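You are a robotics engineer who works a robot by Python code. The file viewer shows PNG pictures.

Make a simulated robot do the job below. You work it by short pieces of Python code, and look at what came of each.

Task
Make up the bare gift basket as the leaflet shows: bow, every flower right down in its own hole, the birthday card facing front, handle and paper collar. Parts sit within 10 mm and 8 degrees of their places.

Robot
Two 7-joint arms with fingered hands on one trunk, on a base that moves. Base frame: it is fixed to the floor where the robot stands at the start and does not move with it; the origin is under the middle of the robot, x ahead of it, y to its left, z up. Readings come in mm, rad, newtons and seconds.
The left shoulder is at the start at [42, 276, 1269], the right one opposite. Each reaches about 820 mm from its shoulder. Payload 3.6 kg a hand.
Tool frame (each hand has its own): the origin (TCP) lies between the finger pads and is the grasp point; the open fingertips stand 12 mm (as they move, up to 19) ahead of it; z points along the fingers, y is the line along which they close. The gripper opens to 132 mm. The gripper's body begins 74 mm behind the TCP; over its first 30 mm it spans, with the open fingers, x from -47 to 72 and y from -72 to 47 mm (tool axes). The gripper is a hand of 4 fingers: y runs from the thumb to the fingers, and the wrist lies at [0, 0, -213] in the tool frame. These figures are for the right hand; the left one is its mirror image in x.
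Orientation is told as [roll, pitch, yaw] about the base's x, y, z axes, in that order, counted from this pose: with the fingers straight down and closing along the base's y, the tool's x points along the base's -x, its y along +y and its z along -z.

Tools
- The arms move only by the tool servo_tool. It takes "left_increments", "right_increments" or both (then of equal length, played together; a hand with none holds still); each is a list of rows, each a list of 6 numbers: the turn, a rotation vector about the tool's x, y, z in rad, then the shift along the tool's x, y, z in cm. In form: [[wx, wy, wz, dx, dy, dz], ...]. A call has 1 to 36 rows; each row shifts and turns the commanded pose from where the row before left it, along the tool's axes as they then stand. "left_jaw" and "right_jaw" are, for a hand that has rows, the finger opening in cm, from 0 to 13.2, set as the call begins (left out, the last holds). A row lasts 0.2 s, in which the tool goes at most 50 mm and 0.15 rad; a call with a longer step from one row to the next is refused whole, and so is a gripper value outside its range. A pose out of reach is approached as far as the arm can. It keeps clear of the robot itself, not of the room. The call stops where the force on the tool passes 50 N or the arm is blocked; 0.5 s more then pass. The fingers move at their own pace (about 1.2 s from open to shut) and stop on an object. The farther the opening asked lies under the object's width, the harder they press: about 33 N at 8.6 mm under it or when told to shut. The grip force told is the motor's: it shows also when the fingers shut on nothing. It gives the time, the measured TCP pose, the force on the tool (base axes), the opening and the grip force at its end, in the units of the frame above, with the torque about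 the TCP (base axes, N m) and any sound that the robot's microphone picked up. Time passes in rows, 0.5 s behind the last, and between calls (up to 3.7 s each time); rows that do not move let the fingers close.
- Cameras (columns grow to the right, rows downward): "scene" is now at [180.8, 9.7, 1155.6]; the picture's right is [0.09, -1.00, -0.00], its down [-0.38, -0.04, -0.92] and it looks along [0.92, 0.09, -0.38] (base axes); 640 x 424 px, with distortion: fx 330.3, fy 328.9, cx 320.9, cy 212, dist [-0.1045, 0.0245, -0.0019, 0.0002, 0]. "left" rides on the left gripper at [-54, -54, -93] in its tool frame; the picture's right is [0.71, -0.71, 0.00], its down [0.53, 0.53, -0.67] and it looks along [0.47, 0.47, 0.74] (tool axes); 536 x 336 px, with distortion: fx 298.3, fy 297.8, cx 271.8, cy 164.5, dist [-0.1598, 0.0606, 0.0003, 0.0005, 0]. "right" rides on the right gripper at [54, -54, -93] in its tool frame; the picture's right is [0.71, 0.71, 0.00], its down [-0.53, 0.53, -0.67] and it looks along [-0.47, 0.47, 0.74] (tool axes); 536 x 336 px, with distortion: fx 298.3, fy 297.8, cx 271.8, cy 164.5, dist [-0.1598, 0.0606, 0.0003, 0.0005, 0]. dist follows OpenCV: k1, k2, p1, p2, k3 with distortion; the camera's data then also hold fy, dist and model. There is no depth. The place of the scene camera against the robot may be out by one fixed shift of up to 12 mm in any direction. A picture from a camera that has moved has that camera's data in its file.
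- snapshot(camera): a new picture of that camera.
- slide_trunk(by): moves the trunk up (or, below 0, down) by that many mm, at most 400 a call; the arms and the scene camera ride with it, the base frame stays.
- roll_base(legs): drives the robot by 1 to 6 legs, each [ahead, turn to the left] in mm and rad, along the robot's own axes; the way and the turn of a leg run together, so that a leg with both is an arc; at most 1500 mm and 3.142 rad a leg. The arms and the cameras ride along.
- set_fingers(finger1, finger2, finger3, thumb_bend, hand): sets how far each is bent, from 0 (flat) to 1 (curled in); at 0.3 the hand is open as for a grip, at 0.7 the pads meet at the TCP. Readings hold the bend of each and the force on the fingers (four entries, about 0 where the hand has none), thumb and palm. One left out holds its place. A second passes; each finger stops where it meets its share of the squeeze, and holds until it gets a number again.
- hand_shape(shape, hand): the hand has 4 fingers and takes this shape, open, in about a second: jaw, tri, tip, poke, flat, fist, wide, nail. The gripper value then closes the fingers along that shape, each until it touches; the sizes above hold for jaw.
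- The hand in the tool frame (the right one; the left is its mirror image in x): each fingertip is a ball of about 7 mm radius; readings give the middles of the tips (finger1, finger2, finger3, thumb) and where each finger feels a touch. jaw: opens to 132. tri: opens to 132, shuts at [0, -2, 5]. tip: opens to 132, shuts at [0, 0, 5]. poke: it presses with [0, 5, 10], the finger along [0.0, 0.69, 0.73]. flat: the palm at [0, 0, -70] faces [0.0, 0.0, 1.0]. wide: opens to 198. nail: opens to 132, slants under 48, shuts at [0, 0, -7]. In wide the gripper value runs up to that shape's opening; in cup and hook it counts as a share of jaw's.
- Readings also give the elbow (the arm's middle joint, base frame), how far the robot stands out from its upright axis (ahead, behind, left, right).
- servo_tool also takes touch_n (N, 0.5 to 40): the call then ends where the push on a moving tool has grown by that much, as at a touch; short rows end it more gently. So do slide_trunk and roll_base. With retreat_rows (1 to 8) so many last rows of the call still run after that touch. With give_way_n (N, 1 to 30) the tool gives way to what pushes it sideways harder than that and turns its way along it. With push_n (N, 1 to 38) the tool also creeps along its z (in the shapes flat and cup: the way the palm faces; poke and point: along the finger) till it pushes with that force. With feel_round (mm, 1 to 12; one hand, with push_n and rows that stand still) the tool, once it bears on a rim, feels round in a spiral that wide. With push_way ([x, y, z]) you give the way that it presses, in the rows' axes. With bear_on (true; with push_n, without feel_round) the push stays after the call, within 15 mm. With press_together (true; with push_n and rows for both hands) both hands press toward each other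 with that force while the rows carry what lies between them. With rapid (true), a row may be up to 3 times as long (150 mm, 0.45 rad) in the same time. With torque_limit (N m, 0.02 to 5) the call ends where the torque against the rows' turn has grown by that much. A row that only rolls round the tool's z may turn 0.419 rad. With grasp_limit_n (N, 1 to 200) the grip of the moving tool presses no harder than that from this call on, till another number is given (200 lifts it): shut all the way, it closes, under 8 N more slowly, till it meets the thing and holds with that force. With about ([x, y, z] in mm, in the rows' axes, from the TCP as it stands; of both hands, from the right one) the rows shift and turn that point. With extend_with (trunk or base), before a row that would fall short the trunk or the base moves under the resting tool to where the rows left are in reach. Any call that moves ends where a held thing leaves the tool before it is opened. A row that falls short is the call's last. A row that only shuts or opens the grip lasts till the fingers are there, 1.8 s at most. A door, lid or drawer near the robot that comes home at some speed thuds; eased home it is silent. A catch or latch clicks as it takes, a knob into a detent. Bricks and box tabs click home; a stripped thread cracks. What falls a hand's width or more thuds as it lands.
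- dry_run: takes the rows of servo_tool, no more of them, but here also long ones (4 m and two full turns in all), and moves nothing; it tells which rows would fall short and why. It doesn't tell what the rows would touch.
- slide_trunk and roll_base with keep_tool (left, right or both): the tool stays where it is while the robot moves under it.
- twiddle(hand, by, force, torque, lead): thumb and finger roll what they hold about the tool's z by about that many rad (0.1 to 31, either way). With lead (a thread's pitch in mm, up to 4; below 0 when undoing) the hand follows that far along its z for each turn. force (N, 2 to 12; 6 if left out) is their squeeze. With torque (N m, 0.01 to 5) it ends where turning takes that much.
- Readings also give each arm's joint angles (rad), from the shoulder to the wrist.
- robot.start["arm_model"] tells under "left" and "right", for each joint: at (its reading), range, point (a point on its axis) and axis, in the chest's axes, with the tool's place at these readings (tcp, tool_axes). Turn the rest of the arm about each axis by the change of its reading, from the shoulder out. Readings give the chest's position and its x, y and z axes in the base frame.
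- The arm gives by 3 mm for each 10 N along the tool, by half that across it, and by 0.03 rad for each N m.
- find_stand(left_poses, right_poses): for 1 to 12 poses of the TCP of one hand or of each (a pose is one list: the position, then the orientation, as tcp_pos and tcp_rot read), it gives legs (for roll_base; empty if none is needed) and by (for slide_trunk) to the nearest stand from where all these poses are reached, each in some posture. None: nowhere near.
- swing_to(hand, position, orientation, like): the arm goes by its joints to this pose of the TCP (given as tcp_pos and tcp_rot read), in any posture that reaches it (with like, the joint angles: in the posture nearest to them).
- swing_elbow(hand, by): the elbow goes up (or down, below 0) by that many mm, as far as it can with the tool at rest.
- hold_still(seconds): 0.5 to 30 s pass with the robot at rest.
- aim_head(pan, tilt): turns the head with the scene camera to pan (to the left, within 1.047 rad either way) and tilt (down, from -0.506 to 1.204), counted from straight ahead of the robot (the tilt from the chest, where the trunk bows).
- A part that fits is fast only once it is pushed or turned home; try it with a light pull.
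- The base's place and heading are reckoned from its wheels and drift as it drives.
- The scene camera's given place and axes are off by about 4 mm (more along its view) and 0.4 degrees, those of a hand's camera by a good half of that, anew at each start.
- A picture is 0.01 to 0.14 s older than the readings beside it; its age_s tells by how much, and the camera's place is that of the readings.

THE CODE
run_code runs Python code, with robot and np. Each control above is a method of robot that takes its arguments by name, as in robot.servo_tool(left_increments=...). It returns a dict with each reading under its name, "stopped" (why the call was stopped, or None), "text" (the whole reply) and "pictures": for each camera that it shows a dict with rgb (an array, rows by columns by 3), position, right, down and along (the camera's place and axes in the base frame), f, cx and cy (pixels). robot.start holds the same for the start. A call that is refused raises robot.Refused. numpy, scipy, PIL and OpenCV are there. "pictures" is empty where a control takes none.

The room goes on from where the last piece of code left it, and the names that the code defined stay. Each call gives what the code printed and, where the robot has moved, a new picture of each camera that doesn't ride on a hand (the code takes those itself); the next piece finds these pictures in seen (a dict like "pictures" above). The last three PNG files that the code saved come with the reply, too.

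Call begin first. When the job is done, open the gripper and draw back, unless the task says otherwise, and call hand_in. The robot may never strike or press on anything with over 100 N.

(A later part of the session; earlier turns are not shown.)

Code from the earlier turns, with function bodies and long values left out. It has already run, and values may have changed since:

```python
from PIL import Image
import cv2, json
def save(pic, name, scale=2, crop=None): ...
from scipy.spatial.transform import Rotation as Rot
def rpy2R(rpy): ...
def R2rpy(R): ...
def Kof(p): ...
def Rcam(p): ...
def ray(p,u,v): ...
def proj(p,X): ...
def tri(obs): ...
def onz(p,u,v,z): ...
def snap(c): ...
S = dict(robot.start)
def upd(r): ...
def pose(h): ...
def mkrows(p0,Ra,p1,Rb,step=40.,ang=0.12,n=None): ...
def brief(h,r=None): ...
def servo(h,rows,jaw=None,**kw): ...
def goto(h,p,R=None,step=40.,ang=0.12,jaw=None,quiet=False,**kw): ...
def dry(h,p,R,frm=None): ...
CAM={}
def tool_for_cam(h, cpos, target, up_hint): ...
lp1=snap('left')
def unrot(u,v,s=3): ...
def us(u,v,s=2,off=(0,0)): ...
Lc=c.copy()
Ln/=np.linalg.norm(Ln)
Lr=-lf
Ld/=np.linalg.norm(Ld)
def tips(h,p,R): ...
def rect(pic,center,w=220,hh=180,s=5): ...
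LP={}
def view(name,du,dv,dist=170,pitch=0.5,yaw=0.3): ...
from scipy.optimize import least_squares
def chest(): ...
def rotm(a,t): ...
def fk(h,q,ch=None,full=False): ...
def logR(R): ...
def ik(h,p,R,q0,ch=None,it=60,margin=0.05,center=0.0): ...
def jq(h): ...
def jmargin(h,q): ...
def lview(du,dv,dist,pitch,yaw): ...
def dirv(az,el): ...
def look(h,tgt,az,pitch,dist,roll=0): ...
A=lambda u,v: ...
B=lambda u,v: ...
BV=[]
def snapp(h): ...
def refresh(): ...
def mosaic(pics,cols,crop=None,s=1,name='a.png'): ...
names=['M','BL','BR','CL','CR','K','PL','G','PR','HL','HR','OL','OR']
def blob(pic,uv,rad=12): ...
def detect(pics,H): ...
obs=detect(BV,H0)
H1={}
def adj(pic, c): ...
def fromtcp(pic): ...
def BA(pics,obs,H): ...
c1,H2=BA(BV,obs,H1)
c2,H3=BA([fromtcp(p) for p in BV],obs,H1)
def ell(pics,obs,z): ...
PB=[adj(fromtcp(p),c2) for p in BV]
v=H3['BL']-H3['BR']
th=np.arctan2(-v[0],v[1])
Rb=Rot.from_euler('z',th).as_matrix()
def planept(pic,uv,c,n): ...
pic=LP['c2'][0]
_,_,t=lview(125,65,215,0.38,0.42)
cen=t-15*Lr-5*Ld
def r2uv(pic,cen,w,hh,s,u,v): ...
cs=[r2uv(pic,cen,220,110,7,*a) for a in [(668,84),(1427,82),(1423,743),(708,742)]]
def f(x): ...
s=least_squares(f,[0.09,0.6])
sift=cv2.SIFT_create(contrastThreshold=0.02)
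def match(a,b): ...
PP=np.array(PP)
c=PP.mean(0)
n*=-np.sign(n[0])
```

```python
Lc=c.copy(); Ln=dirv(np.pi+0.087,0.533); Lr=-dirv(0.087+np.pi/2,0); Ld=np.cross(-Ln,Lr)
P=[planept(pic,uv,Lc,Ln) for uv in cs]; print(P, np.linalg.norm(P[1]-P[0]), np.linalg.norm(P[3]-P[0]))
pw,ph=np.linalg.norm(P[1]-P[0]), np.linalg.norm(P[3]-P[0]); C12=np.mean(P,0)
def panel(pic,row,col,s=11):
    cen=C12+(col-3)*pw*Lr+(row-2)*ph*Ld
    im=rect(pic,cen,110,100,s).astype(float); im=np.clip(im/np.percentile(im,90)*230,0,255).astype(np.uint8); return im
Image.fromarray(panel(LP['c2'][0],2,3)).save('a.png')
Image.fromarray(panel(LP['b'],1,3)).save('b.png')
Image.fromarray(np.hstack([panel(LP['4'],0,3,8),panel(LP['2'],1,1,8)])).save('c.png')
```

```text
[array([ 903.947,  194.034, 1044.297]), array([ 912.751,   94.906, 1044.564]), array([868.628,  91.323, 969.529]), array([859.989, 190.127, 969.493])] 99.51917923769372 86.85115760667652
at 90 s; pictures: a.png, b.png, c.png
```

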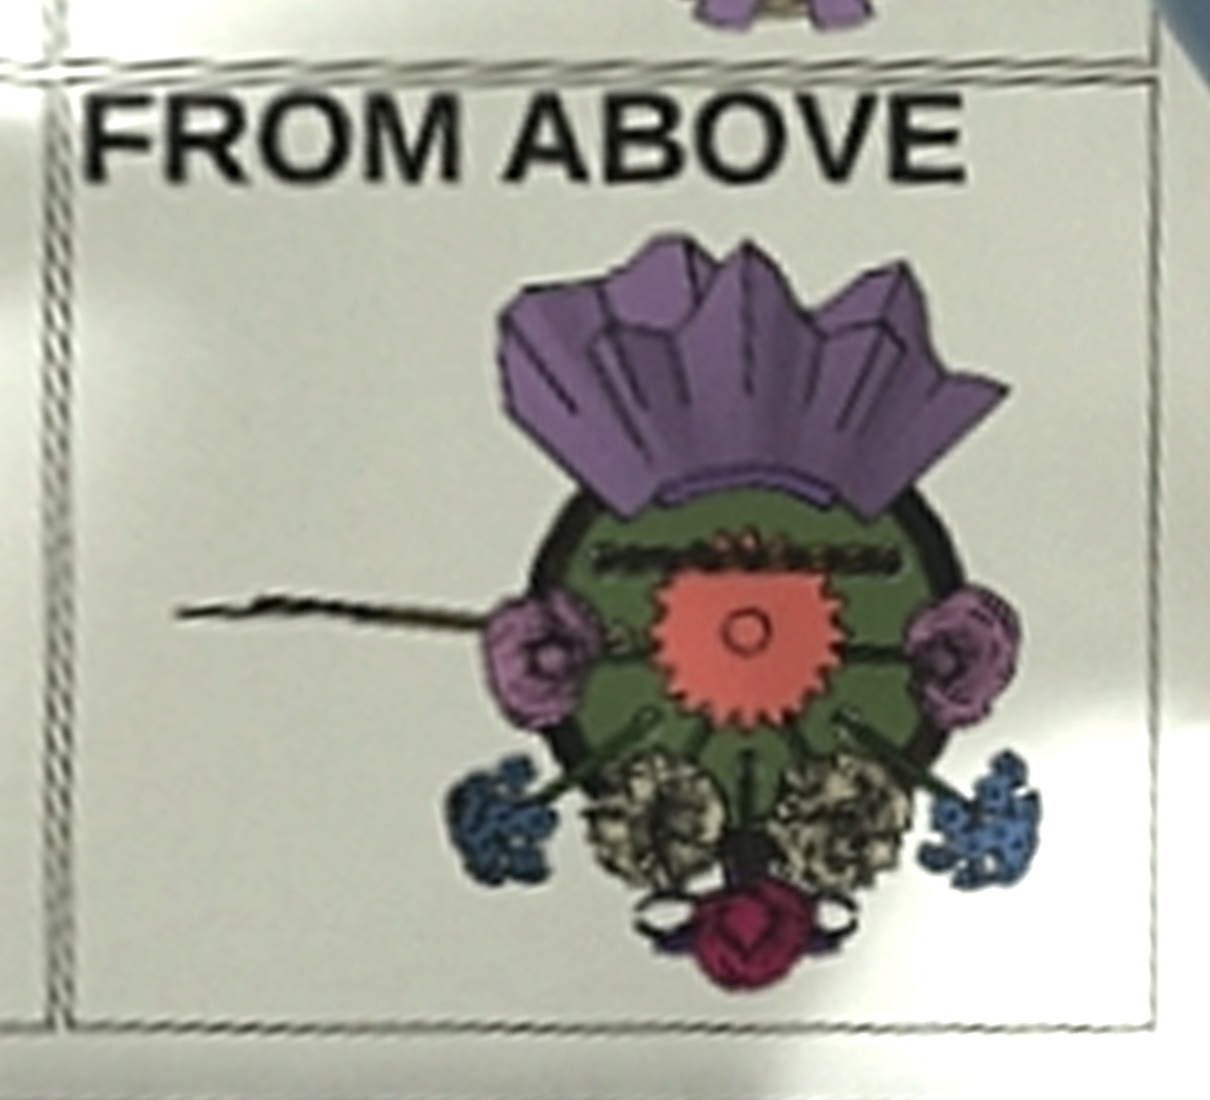

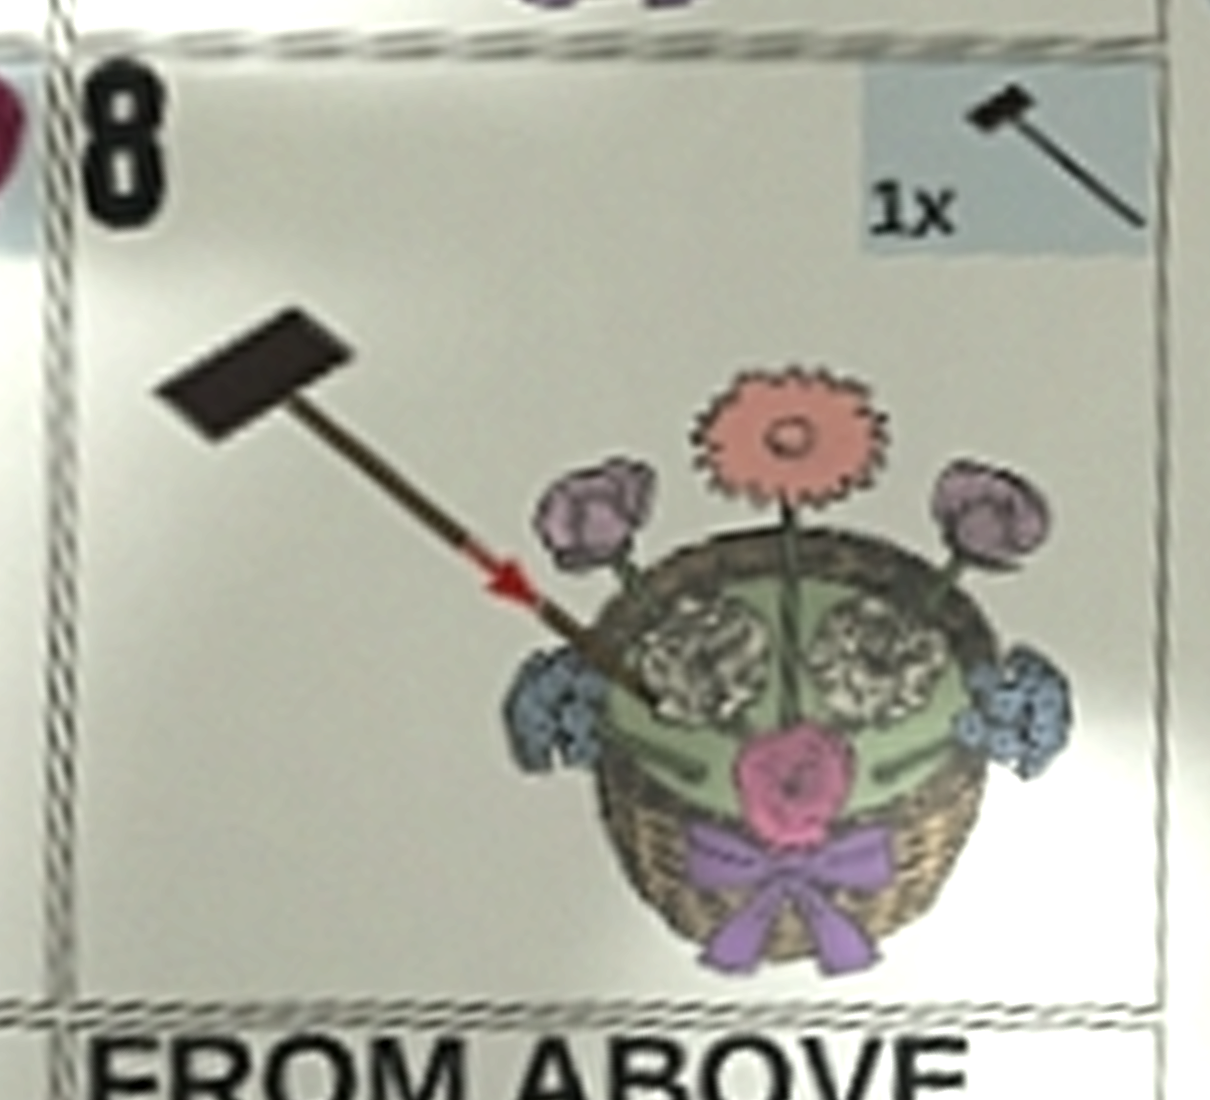

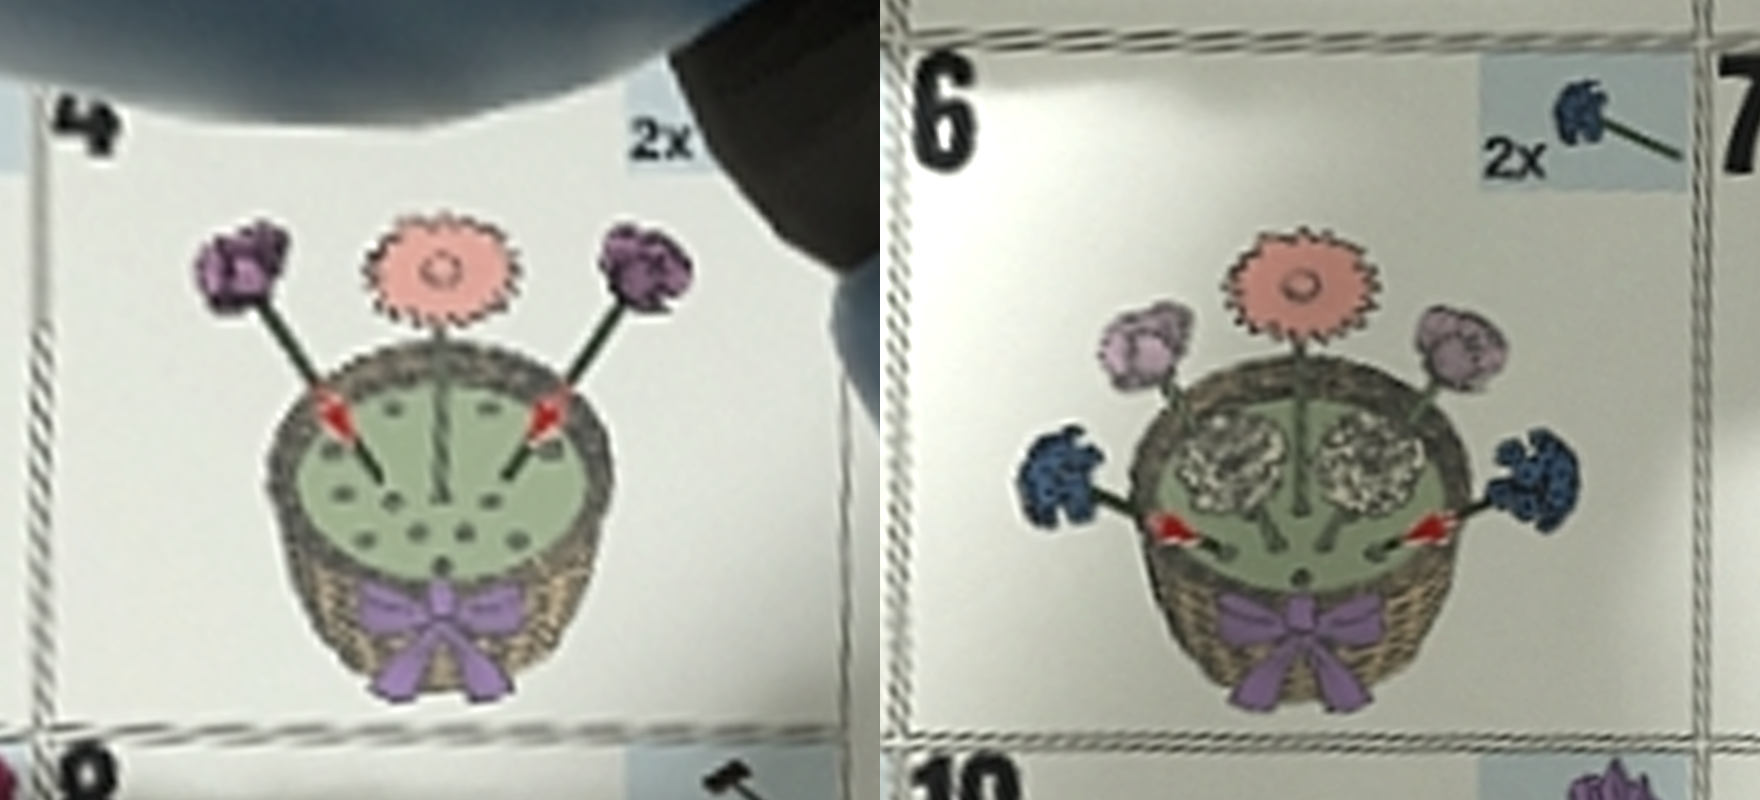

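```python
Bc=np.array([671.7,-62.2,878.6])
for az,pitch,dist,roll in [(5.6,1.0,340,0),(4.4,0.9,185,0),(3.0,1.2,330,0.0),(2.0,0.9,180,0),(1.0,0.75,300,0.2),(1.0,1.0,180,0)]:
    p,R=look('right',Bc,az,pitch,dist,roll)
    if tips('right',p,R)[:,2].min()<915: print('skip',az); continue
    goto('right',p,R,step=25); refresh(); BV.append(snapp('right'))
T=[]
for d in [(0,0,0),(0.2,0,0),(0.2,0,0),(0,0.2,0),(0,0,0),(0,0,-0.2),(-0.4,-0.2,0.2)]:
    servo('right',[[0,0,0,*d],[0]*6]); T.append(snapp('right')); T[-1]['q']=jq('right'); T[-1]['ch']=chest()
obs=detect([fromtcp(p) for p in BV],H3); print(len(obs))
c2,H3=BA([fromtcp(p) for p in BV],obs,H3); print(H3['G'])
c1,H2=BA(BV,obs,H3); print(H2['G'])
def pnp(pic,H,prior=None):
    ob=detect([pic],H)
    s=least_squares(lambda x: np.concatenate([proj(adj(pic,x),H[n])[0]-uv for _,n,uv,_ in ob]+([x[:3]/prior*0.1] if prior else [])),np.zeros(6),x_scale=[.01]*3+[1]*3)
    return adj(pic,s.x),np.sqrt((s.fun**2).mean()),len(ob)
p0,Ra=T[0]['tcp']
for t in T:
    o,e,n=pnp(fromtcp(t),H3); R=Rcam(o)@CAM['right'][1].T; p=o['position']-R@CAM['right'][0]
    print(n,round(e,2),'vis',Ra.T@(p-p0),'read',Ra.T@(t['tcp'][0]-p0),'pic',Ra.T@(t['position']-T[0]['position']),'fk',Ra.T@(fk('right',t['q'],T[0]['ch'])[0]-p0),t['ch'][0])
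```

```text
right at [ 574.8   15.5 1058.4] err [-0.1  0.2 -2.2] angerr 0.37 F [0.0, 0.5, 0.1] w 131.2 stop None
right at [685.2 -19.3 928.6] err [ 0.5 -0.4  2.7] angerr 0.44 F [-0.8, -0.1, -0.1] w 131.2 stop None
right at [ 753.8  -72.1 1071.3] err [ 1.1  0.7 -1. ] angerr 0.36 F [-0.2, -0.1, 0.3] w 131.2 stop None
skip 2.0
right at [ 596.5 -176.8  996.3] err [-1.6 -0.4 -0.6] angerr 0.27 F [0.2, 0.2, 0.6] w 131.2 stop None
skip 1.0
146
rms 0.5047560136787365 [-0.008 -0.002  0.005 -2.465 -1.753 -6.476]
[[-1.0, 0.1], [-0.0, -0.8], [0.4, 0.3], [-0.1, 1.2], [-0.4, 0.2], [0.9, 0.2], [-0.0, -0.4], [-0.2, -0.3], [0.2, 0.0], [0.3, -0.6], [-0.0, 0.1], [0.0, 0.0]]
[671.655 -62.235 879.211]
rms 0.8757995496036991 [-0.005  0.001  0.002 -2.297 -0.985 -9.103]
[[0.9, -1.7], [0.6, 0.7], [-1.3, -0.3], [-0.7, -1.1], [1.1, 0.9], [-1.9, -0.2], [1.1, 1.3], [-0.1, 0.2], [-0.4, 0.1], [0.1, -0.4], [0.0, 0.3], [0.6, 0.1]]
[671.852 -62.52  879.233]
10 0.03 vis [ 1.849 -5.717 -6.561] read [0. 0. 0.] pic [0. 0. 0.] fk [ 1.903 -0.132 -2.41 ] [ 229.8  182.2 1250.7]
10 0.04 vis [ 3.642 -5.778 -6.648] read [ 2.279 -0.797 -0.228] pic [ 3.062 -0.121  1.033] fk [ 4.394  0.338 -2.245] [ 229.7  182.1 1250.7]
11 0.08 vis [ 5.829 -5.128 -5.393] read [4.414 1.09  0.479] pic [ 4.791 -0.035 -1.207] fk [ 5.66   0.105 -1.826] [ 229.8  182.1 1250.7]
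11 0.11 vis [ 5.974 -2.519 -4.65 ] read [5.021 1.832 1.234] pic [5.014 2.566 0.44 ] fk [ 6.723  2.95  -1.395] [ 230.   182.1 1250.7]
11 0.11 vis [ 5.994 -2.384 -4.791] read [5.025 1.848 1.136] pic [5.126 2.491 0.332] fk [ 6.723  2.95  -1.395] [ 229.9  182.1 1250.7]
11 0.09 vis [ 5.617 -2.117 -7.554] read [ 5.28   3.862 -0.556] pic [ 4.157  3.526 -1.573] fk [ 6.116  2.962 -3.894] [ 229.8  182.1 1250.7]
11 0.1 vis [ 2.172 -5.236 -4.958] read [1.616 1.398 1.617] pic [1.126 0.221 1.101] fk [ 2.375  0.027 -1.64 ] [ 230.   182.1 1250.7]
at 107 s; pictures: scene
```

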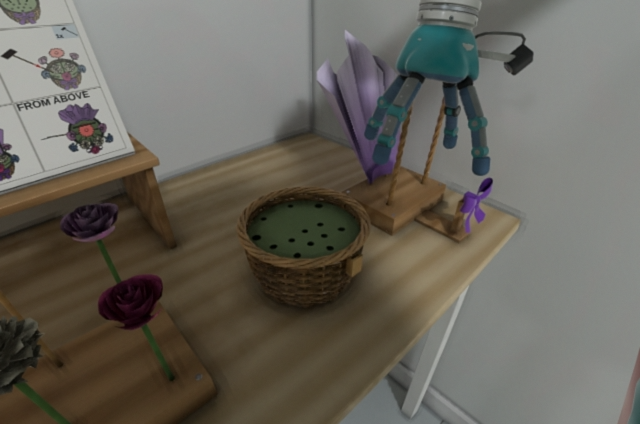

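```python
CAL={'right':c2.copy(),'left':np.zeros(6),'scene':np.zeros(6)}
def cal(pic):
    h=pic.get('hand','scene')
    return adj(fromtcp(pic),CAL[h]) if h!='scene' else adj(pic,CAL['scene'])
def shot(h):
    if h!='scene': refresh()
    raw=snapp(h); o=cal(raw); o['raw']=raw; return o
bow=np.array([578,-328,872.])
q=jq('right'); plan=[]
for az,pitch,dist in [(-0.6,0.7,215),(-0.05,0.45,215),(-1.45,0.45,215),(-1.5,0.9,215)]:
    p,R=look('right',bow,az,pitch,dist); qq,e1,e2=ik('right',p,R,[1.67,1.1,-2.1,2.1,-1.6,0.9,-2.0])
    print(az,pitch,p.round(),tips('right',p,R).round().tolist(),qq,round(e1,1),round(e2,3),fk('right',qq,full=True)[2][[3,5]].round().tolist())
print(jq('right'))
```

```text
-0.6 0.7 [ 514. -286.  929.] [[502.0, -214.0, 917.0], [585.0, -273.0, 932.0], [527.0, -357.0, 931.0], [443.0, -299.0, 917.0]] [ 1.688  1.923 -2.465  2.305 -2.085  0.795 -2.409] 0.0 0.0 [[327.0, -393.0, 1344.0], [490.0, -269.0, 1140.0]]
-0.05 0.45 [ 490. -325.  908.] [[446.0, -271.0, 884.0], [541.0, -277.0, 924.0], [536.0, -378.0, 923.0], [440.0, -374.0, 884.0]] [ 1.472  2.113 -2.516  2.276 -2.677  0.405 -2.702] 0.0 0.0 [[262.0, -393.0, 1343.0], [409.0, -321.0, 1105.0]]
-1.45 0.45 [ 566. -241.  908.] [[612.0, -188.0, 884.0], [622.0, -283.0, 924.0], [521.0, -295.0, 923.0], [510.0, -200.0, 884.0]] [ 1.58   1.362 -2.32   2.224 -2.119  1.083 -1.048] 0.0 0.0 [[488.0, -329.0, 1330.0], [557.0, -160.0, 1105.0]]
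-1.5 0.9 [ 573. -264.  943.] [[620.0, -209.0, 942.0], [626.0, -311.0, 936.0], [525.0, -318.0, 935.0], [518.0, -215.0, 941.0]] [ 1.63   1.746 -2.261  2.072 -1.532  0.808 -1.844] 0.0 0.0 [[384.0, -380.0, 1348.0], [573.0, -278.0, 1155.0]]
[ 1.752  1.637 -2.152  2.128 -1.33   0.93   2.185]
at 107 s; pictures: none, as the robot has not moved
```

```python
def path(h,wps,step=35.,ang=0.12,jaw=None,quiet=False,**kw):
    p0,Ra=pose(h); rows=[]
    for p,R in wps:
        p=np.array(p,float); rows+=mkrows(p0,Ra,p,R,step,ang); p0,Ra=p,R
    for i in range(0,len(rows),36):
        r=servo(h,rows[i:i+36],jaw,**kw)
        if r['stopped'] or 'out of reach' in r['text']: break
    if not quiet:
        p1,R1=pose(h)
        print(h,'at',np.round(p1,1),'err',np.round(p1-p,1),'angerr',round(np.degrees(np.linalg.norm(logR(R.T@R1))),2),'F',S[h+'_wrist_force'],'w',S[h+'_width'],'stop',r['stopped'],'q',jq(h).round(2))
    return r
def Rz(y): return rpy2R([0,0,y])
path('right',[([570,-130,1020],Rz(1.5)),([560,-130,1020],Rz(3.0)),([550,-170,1000],Rz(4.0))])
WV=[]
for az,pitch,dist in [(-1.45,0.45,215),(-1.5,0.95,215),(-0.6,0.7,215)]:
    p,R=look('right',bow,az,pitch,dist); path('right',[(p,R)],step=25); WV.append(shot('right')); print(S['right_elbow'])
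for i,nm in enumerate('abc'): save(np.rot90(WV[i]['rgb'],2).copy(),nm+'.png',4,(140,50,400,290))
```

```text
right at [ 551.5 -170.9 1003.2] err [ 1.5 -0.9  3.2] angerr 0.16 F [0.2, 0.4, -0.7] w 131.2 stop None q [ 1.74  1.71 -2.1   2.39 -1.64  1.05 -1.4 ]
right at [ 567.  -240.6  905.6] err [ 0.6 -0.1 -2.4] angerr 0.32 F [1.3, 0.0, 0.6] w 131.2 stop None q [ 1.46  1.41 -2.17  2.23 -2.13  1.16 -1.1 ]
[476.7, -342.5, 1316.4]
right at [ 571.2 -269.8  946.3] err [-1.6 -1.8  0.4] angerr 0.45 F [-0.2, 0.3, -0.1] w 131.2 stop None q [ 1.5   1.8  -2.11  2.05 -1.45  0.82 -1.96]
[370.5, -385.1, 1343.6]
right at [ 515.7 -284.6  928.5] err [ 1.5  0.9 -0.2] angerr 0.61 F [-0.5, 0.1, 0.3] w 131.2 stop None q [ 1.37  1.93 -2.13  2.31 -2.05  0.8  -2.44]
[327.3, -392.2, 1347.2]
at 121 s; pictures: scene, a.png, b.png, c.png
```

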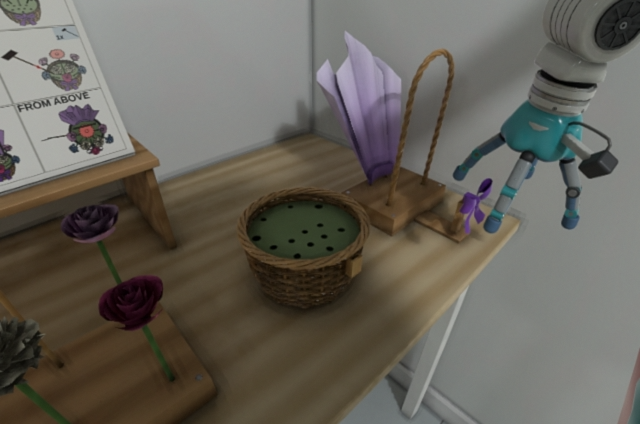

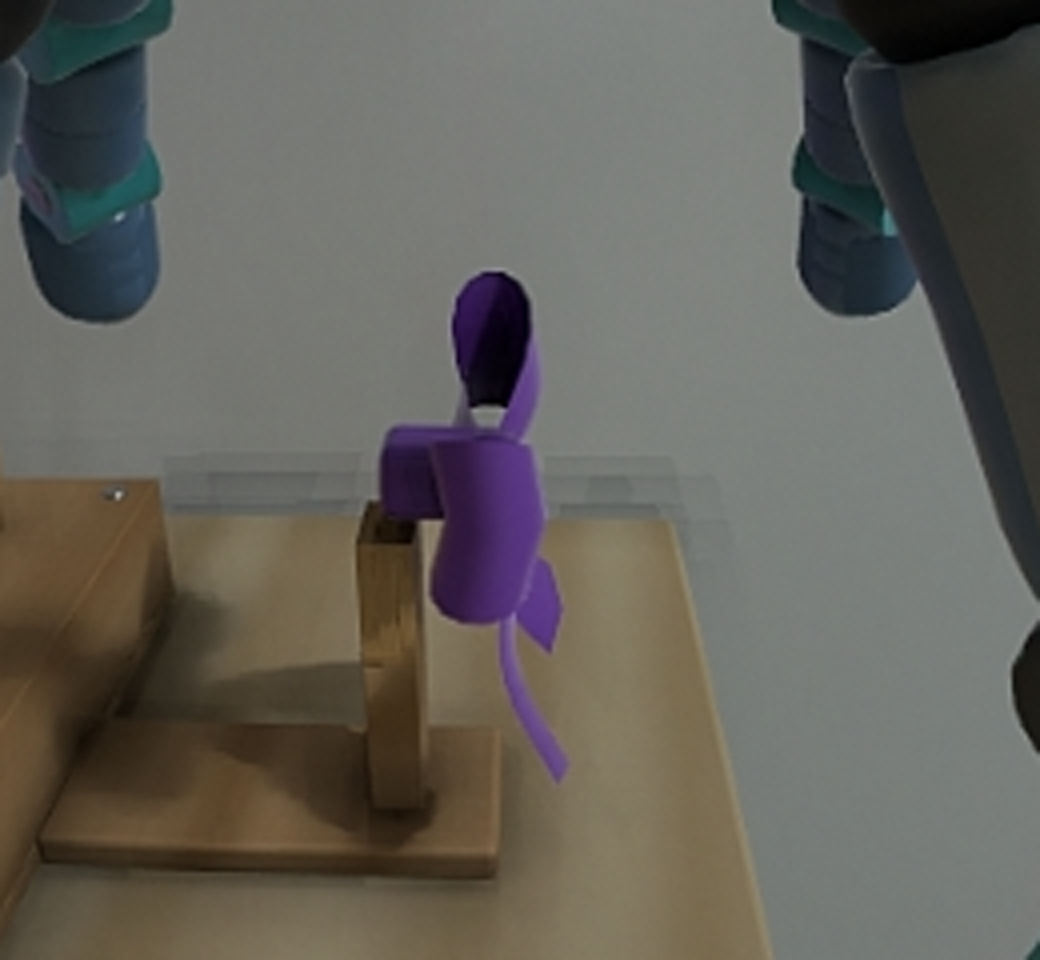

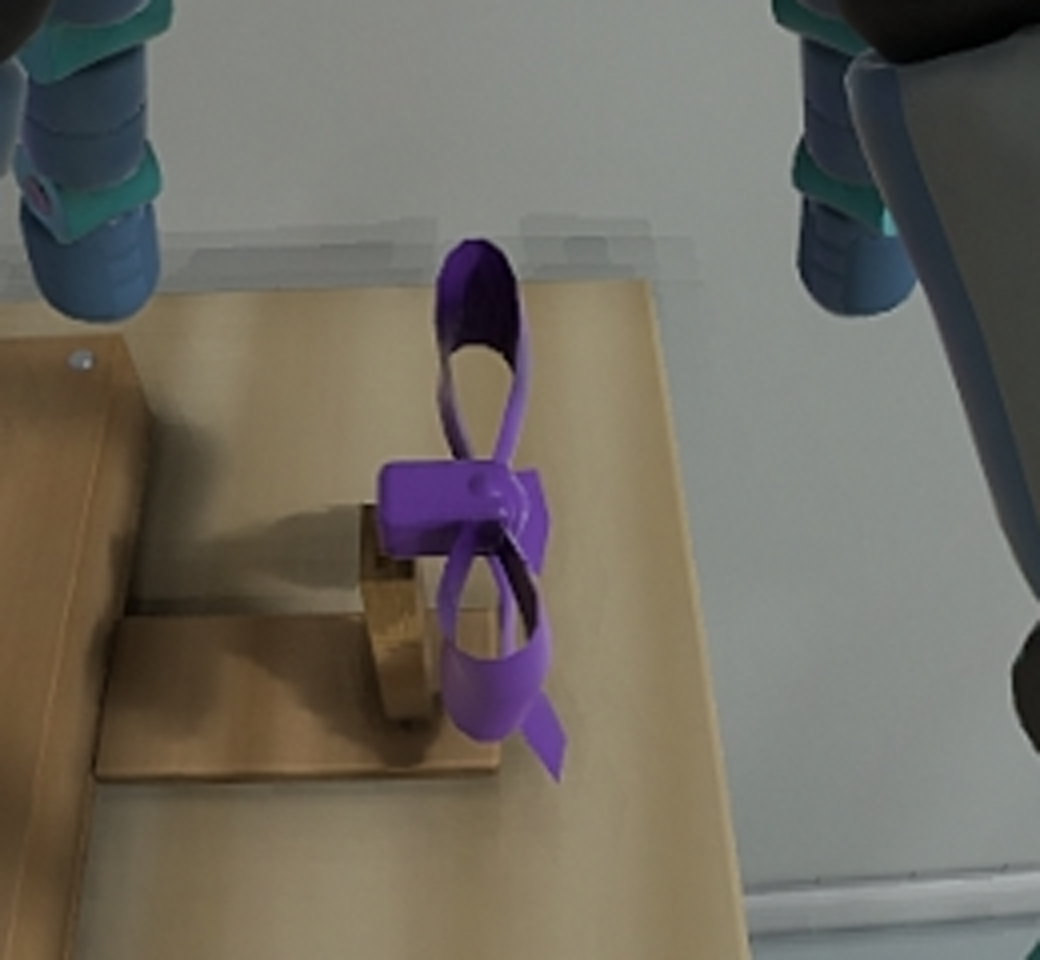

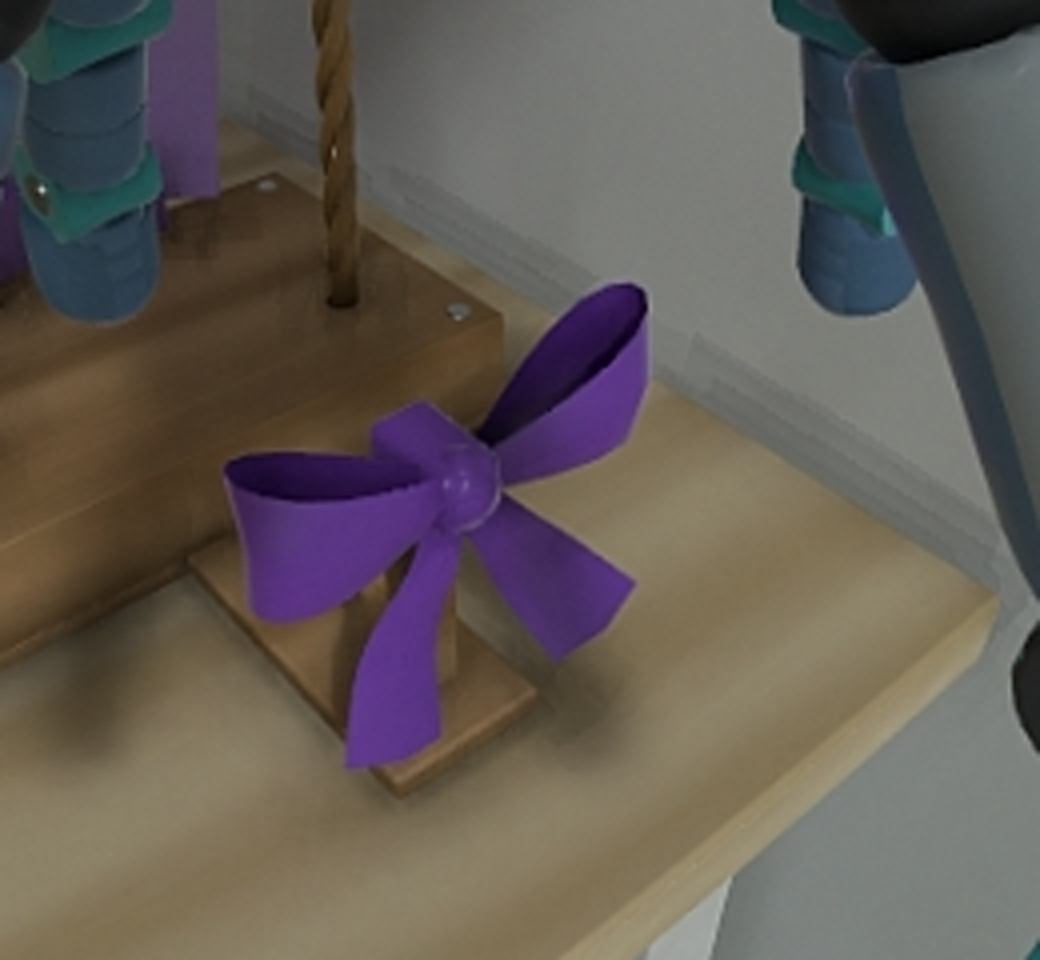

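```python
def W(u,v,s=4,off=(140,50)):
    a,b=us(u,v,s,off); return 535-a,335-b
def T2(*o): 
    X,e=tri(list(o)); return X.round(1),e
print('post top back-left',T2((WV[0],*W(358,543)),(WV[1],*W(361,580))))
print('post top front-left',T2((WV[0],*W(420,543)),(WV[1],*W(417,580))))
print('post top back-right',T2((WV[0],*W(368,502)),(WV[1],*W(360,505))))
print('plate FL',T2((WV[0],*W(498,857)),(WV[1],*W(499,765)),(WV[2],*W(398,788))))
print('plate FR',T2((WV[0],*W(501,730)),(WV[1],*W(497,609)),(WV[2],*W(536,689))))
print('plate BL',T2((WV[0],*W(42,843)),(WV[1],*W(96,770)),(WV[2],*W(190,560))))
print('block top back right',T2((WV[0],*W(391,427)),(WV[1],*W(383,464)),(WV[2],*W(424,402))))
print('block top back left',T2((WV[0],*W(384,450)),(WV[1],*W(381,517)),(WV[2],*W(373,426))))
print('block bot back left',T2((WV[0],*W(386,517)),(WV[1],*W(387,555))))
print('loop R top',T2((WV[0],*W(492,272)),(WV[1],*W(476,240)),(WV[2],*W(640,286))))
print('loop L top',T2((WV[0],*W(484,447)),(WV[1],*W(494,660)),(WV[2],*W(224,468))))
print('tail L',T2((WV[0],*W(561,780)),(WV[1],*W(559,781)),(WV[2],*W(346,768))))
print('screw',T2((WV[0],*W(114,494)),(WV[1],*W(81,360)),(WV[2],*W(459,312))))
print('table corner',T2((WV[0],*W(670,520)),(WV[1],*W(650,281)),(WV[2],*W(997,596))))
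PB=[cal(p) for p in BV]
ims=[]
for i in (0,1,6,7,8,11):
    uv=proj(PB[i],[580,-70,885])[0].round().astype(int); print(i,uv)
    im=np.pad(np.asarray(PB[i]['rgb']),((40,40),(40,40),(0,0)))[uv[1]+10:uv[1]+70,uv[0]+10:uv[0]+70]
    ims.append(np.clip(im*1.8,0,255).astype(np.uint8))
mosaic(ims,3,None,8,'a.png')
```

```text
post top back-left (array([ 597.4, -312. ,  865.1]), [0.6, 0.6])
post top front-left (array([ 586.7, -312.4,  865.5]), [0.2, 0.2])
post top back-right (array([ 599.4, -328.9,  864.9]), [0.4, 0.4])
plate FL (array([ 571.7, -301.3,  805.3]), [1.0, 1.2, 0.8])
plate FR (array([ 575.1, -339.5,  807.5]), [1.6, 1.7, 1.4])
plate BL (array([ 661.2, -293.5,  804.9]), [1.4, 1.7, 1.2])
block top back right (array([ 593.4, -324.7,  883. ]), [0.8, 1.0, 0.5])
block top back left (array([ 592.3, -313.1,  883.4]), [0.6, 0.9, 0.4])
block bot back left (array([ 592.7, -315.2,  868.9]), [0.7, 0.7])
loop R top (array([ 579.5, -363.2,  901.8]), [0.9, 1.0, 0.5])
loop L top (array([ 571.1, -277. ,  902.2]), [2.1, 1.2, 2.1])
tail L (array([ 559.4, -285. ,  838.5]), [1.0, 1.1, 0.8])
screw (array([ 681. , -388.8,  834.6]), [1.2, 1.2, 1.0])
table corner (array([ 536.3, -457.7,  801.1]), [1.4, 1.7, 1.0])
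0 [387 117]
1 [381  95]
6 [152 144]
7 [263  61]
8 [212 114]
11 [346 111]
at 121 s; pictures: a.png
```

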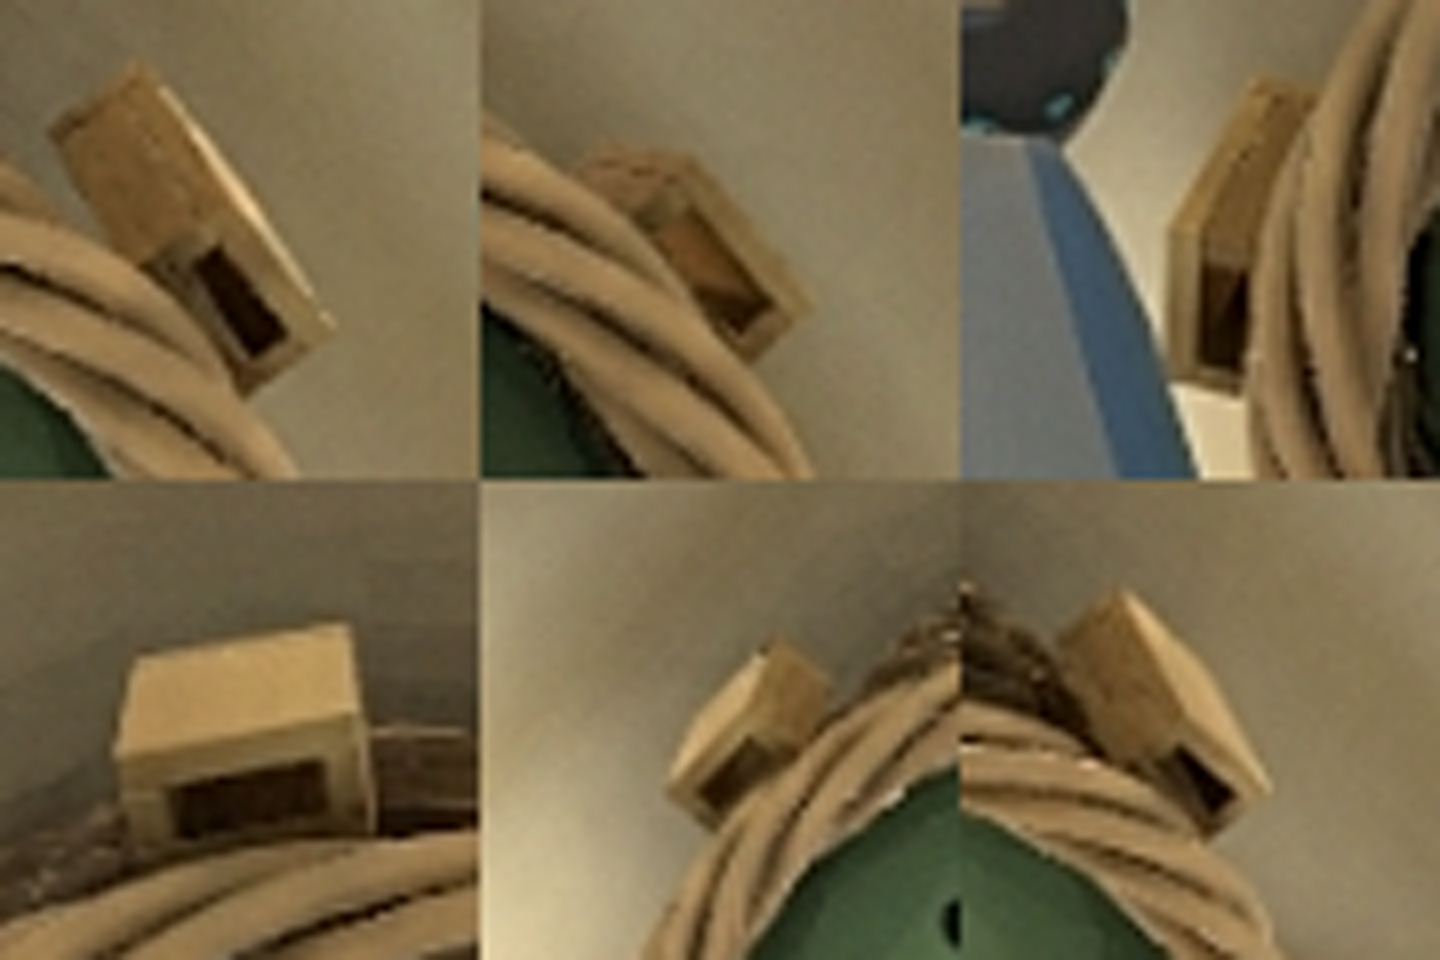

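```python
org={0:(357,87),1:(351,65),6:(122,114),7:(233,31),8:(182,84),11:(316,81)}; tile={0:(0,0),1:(480,0),6:(960,0),7:(0,480),8:(480,480),11:(960,480)}
def Q(i,u,v): return (PB[i],*us(u-tile[i][0],v-tile[i][1],8,org[i]))
v=H3['BL']-H3['BR']; thB=np.arctan2(-v[0],v[1]); Rb=Rot.from_euler('z',thB).as_matrix(); G0=H3['G'].copy(); print(thB,G0)
def toB(X): return (Rb.T@(np.array(X)-G0)).round(1)
def frB(x): return G0+Rb@np.array(x,float)
for nm,o in [('outFL',[Q(0,333,325),Q(7,358,708),Q(6,1170,230),Q(1,813,303),Q(11,1270,790)]),('outFR',[Q(7,115,752),Q(6,1168,380),Q(8,668,785)]),
  ('inFL',[Q(0,290,335),Q(7,325,762),Q(6,1203,262),Q(1,775,305)]),('inFR',[Q(0,218,243),Q(7,168,785),Q(6,1200,362),Q(1,688,205)]),('inBL',[Q(0,252,360),Q(7,328,818),Q(1,738,335)]),('inBR',[Q(0,192,265),Q(7,178,840)]),('botFR',[Q(0,138,62),Q(7,132,658),Q(11,1125,590)])]:
    X,e=tri(o); print(nm,X,toB(X),e)
def draw(pic,curves,s=3,crop=None,rot=False,gain=1.0):
    im=np.clip(np.asarray(pic['rgb']).astype(float)*gain,0,255).astype(np.uint8)
    x0,y0=0,0
    if crop is not None:
        x0,y0,x1,y1=map(int,crop); im=np.pad(im,((300,300),(300,300),(0,0)))[y0+300:y1+300,x0+300:x1+300]
    im=cv2.resize(im,None,fx=s,fy=s,interpolation=cv2.INTER_CUBIC)
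    for X,col in curves:
        uv=(proj(pic,X)-[x0,y0]+0.5)*s-0.5
        if len(uv)==1: cv2.drawMarker(im,tuple(map(int,uv[0].round())),col,cv2.MARKER_CROSS,12,1)
        else: cv2.polylines(im,[(uv*16).round().astype(np.int32)],False,col,1,cv2.LINE_AA,4)
    return np.rot90(im,2).copy() if rot else im
def circ(c,r,n=(0,0,1)):
    n=np.array(n,float); n/=np.linalg.norm(n); a=np.cross(n,[1,0.1,0.2]); a/=np.linalg.norm(a); b=np.cross(n,a); t=np.linspace(0,2*np.pi,60)[:,None]
    return np.array(c)+r*(np.cos(t)*a+np.sin(t)*b)
cv_=[(circ(G0+[0,0,16],80),(255,0,0)),(circ(G0+[0,0,16],86),(255,255,0))]
Image.fromarray(np.hstack([draw(PB[0],cv_,2.5,(130,40,430,290)),draw(PB[4],cv_,2.5,(130,40,430,290))])).save('a.png')
```

```text
0.09560109876877944 [671.655 -62.235 879.211]
outFL [577.956 -62.851 891.933] [-93.3   8.3  12.7] [0.9, 1.0, 1.0, 0.1, 0.4]
outFR [579.903 -79.082 891.831] [-92.9  -8.   12.6] [0.5, 1.1, 0.9]
inFL [581.096 -64.978 892.713] [-90.4   5.9  13.5] [0.8, 0.5, 0.9, 0.2]
inFR [582.161 -76.291 892.183] [-90.4  -5.4  13. ] [0.8, 0.6, 0.9, 0.2]
inBL [584.69  -64.752 892.678] [-86.8   5.8  13.5] [0.8, 0.6, 0.2]
inBR [584.86  -75.741 892.883] [-87.7  -5.2  13.7] [1.1, 1.1]
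botFR [579.264 -79.391 868.339] [-93.6  -8.3 -10.9] [0.2, 0.1, 0.2]
at 121 s; pictures: a.png
```

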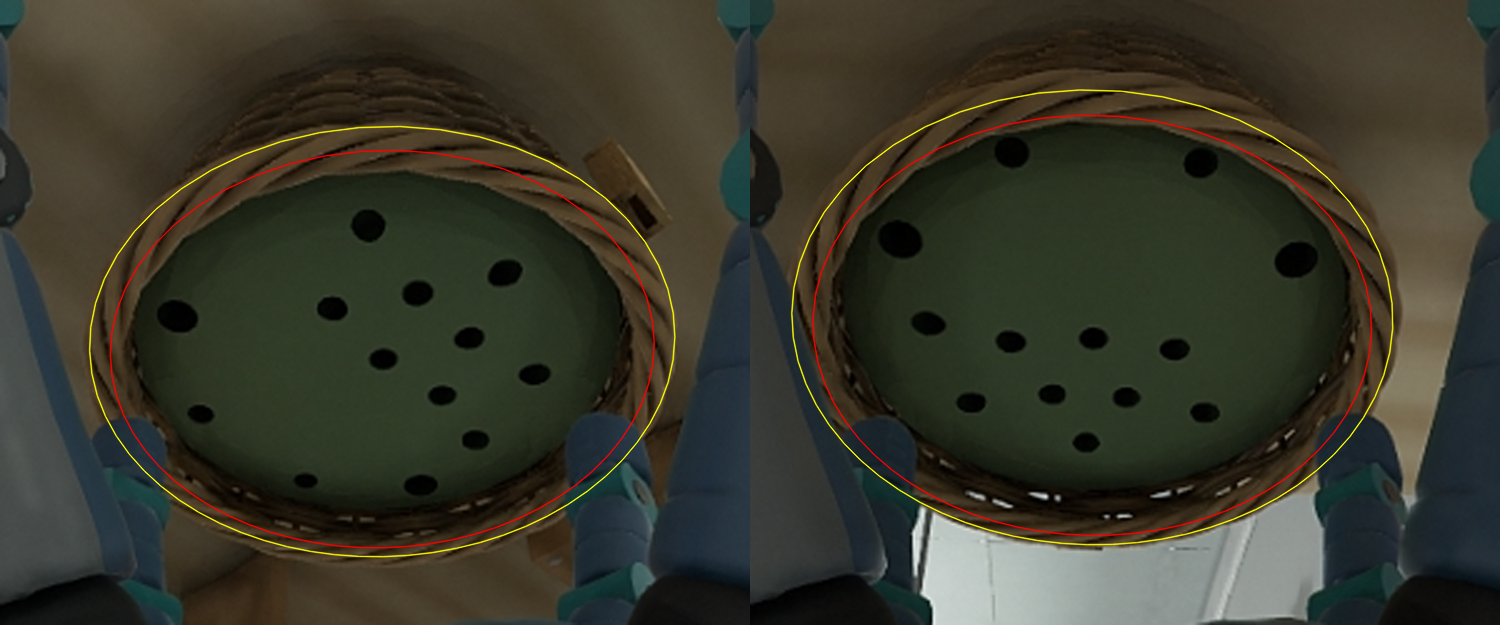

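```python
Rbow=Rz(np.pi+0.088)
path('right',[([540,-300,990],Rz(4.3)),([575,-321,950],Rbow)],step=25)
upd(robot.hand_shape(shape='tip',hand='right')); servo('right',[[0]*6]*4,3.6)
pic=shot('right'); p,R=pose('right'); T=tips('right',p,R); print(S['right_fingertips'])
def sph(pic,c,r): return circ(c,r,np.array(c)-pic['position'])
raw=fromtcp(pic['raw'])
Image.fromarray(np.hstack([draw(pic,[(sph(pic,t,7),(255,0,0)) for t in T],4,(170,70,370,290)),draw(raw,[(sph(raw,t,7),(255,0,0)) for t in T],4,(170,70,370,290))])).save('a.png')
save(pic,'b.png',2); WV.append(pic)
```

```text
right at [ 573.2 -321.5  950.8] err [-1.8 -0.5  0.8] angerr 0.12 F [0.0, -0.8, -0.4] w 131.2 stop None q [ 1.44  1.85 -2.04  1.99 -1.52  0.9  -1.23]
[[95.5, 0.7, -9.1], [-0.2, 25.3, 5.1], [-93.1, 0.1, -7.1], [0.0, -25.2, 4.7]]
at 128 s; pictures: scene, a.png, b.png
```

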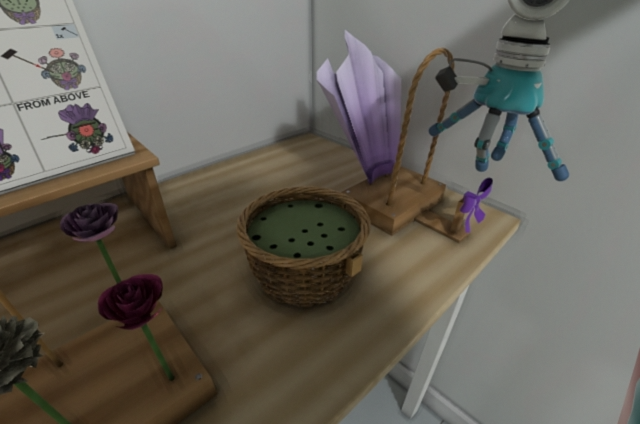

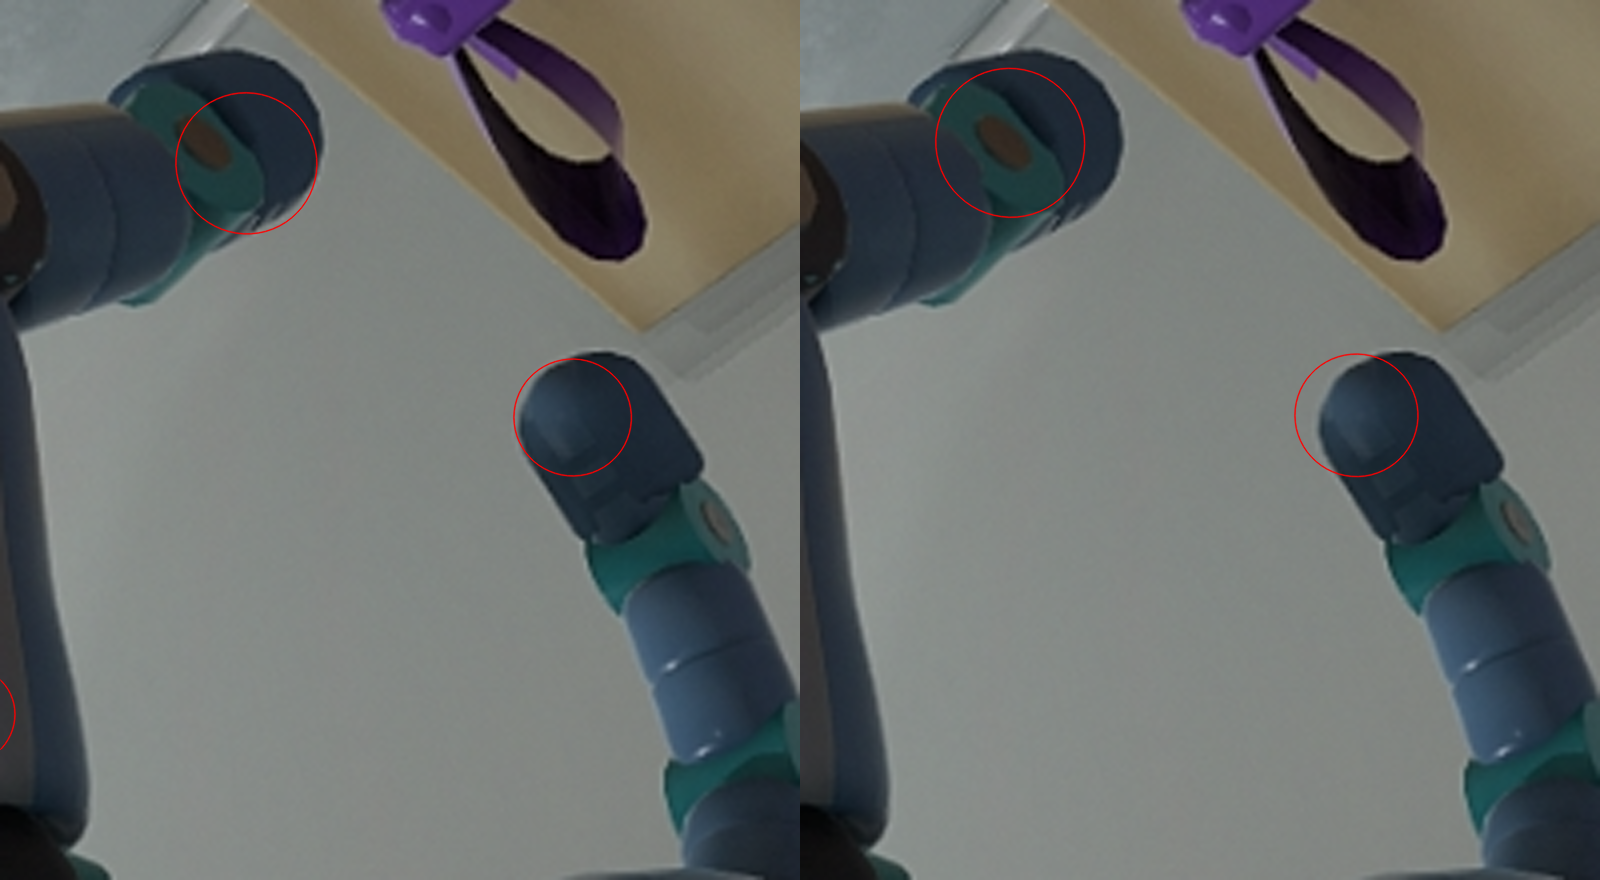

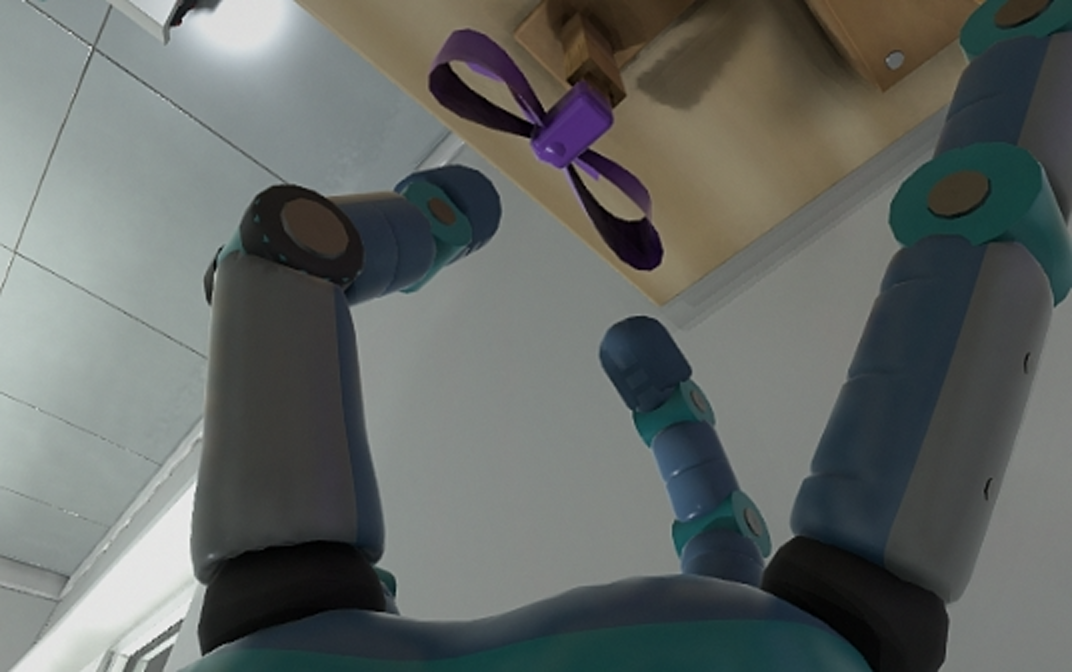

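```python
Rt=Rot.from_euler('z',0.088).as_matrix()
def box(c,R,hs):
    s=np.array([[-1,-1,1],[1,-1,1],[1,1,1],[-1,1,1],[-1,-1,1],[-1,-1,-1],[1,-1,-1],[1,-1,1],[1,-1,-1],[1,1,-1],[1,1,1],[1,1,-1],[-1,1,-1],[-1,1,1],[-1,1,-1],[-1,-1,-1]])*np.array(hs)
    return np.array(c)+s@R.T
blk=np.array([582.3,-320.3,876]); 
goto('right',[588.5,-320,915],Rbow,step=15,jaw=2.6)
pic=shot('right'); WV.append(pic); p,R=pose('right')
cv_=[(box(blk,Rt,[12,6,7]),(255,255,0)),(box([593,-320,853],Rt,[5,8.3,12]),(0,255,0))]
def cropat(pic,X,r): uv=proj(pic,X)[0].round(); return (uv[0]-r,uv[1]-r,uv[0]+r,uv[1]+r)
mosaic([draw(w,cv_,6,cropat(w,blk,45),gain=1.3) for w in WV],3,None,1,'a.png')
```

```text
right at [ 588.2 -318.4  913.9] err [-0.3  1.6 -1.1] angerr 0.17 F [0.7, 0.6, -0.5] w 24.8 stop None
at 130 s; pictures: scene, a.png
```

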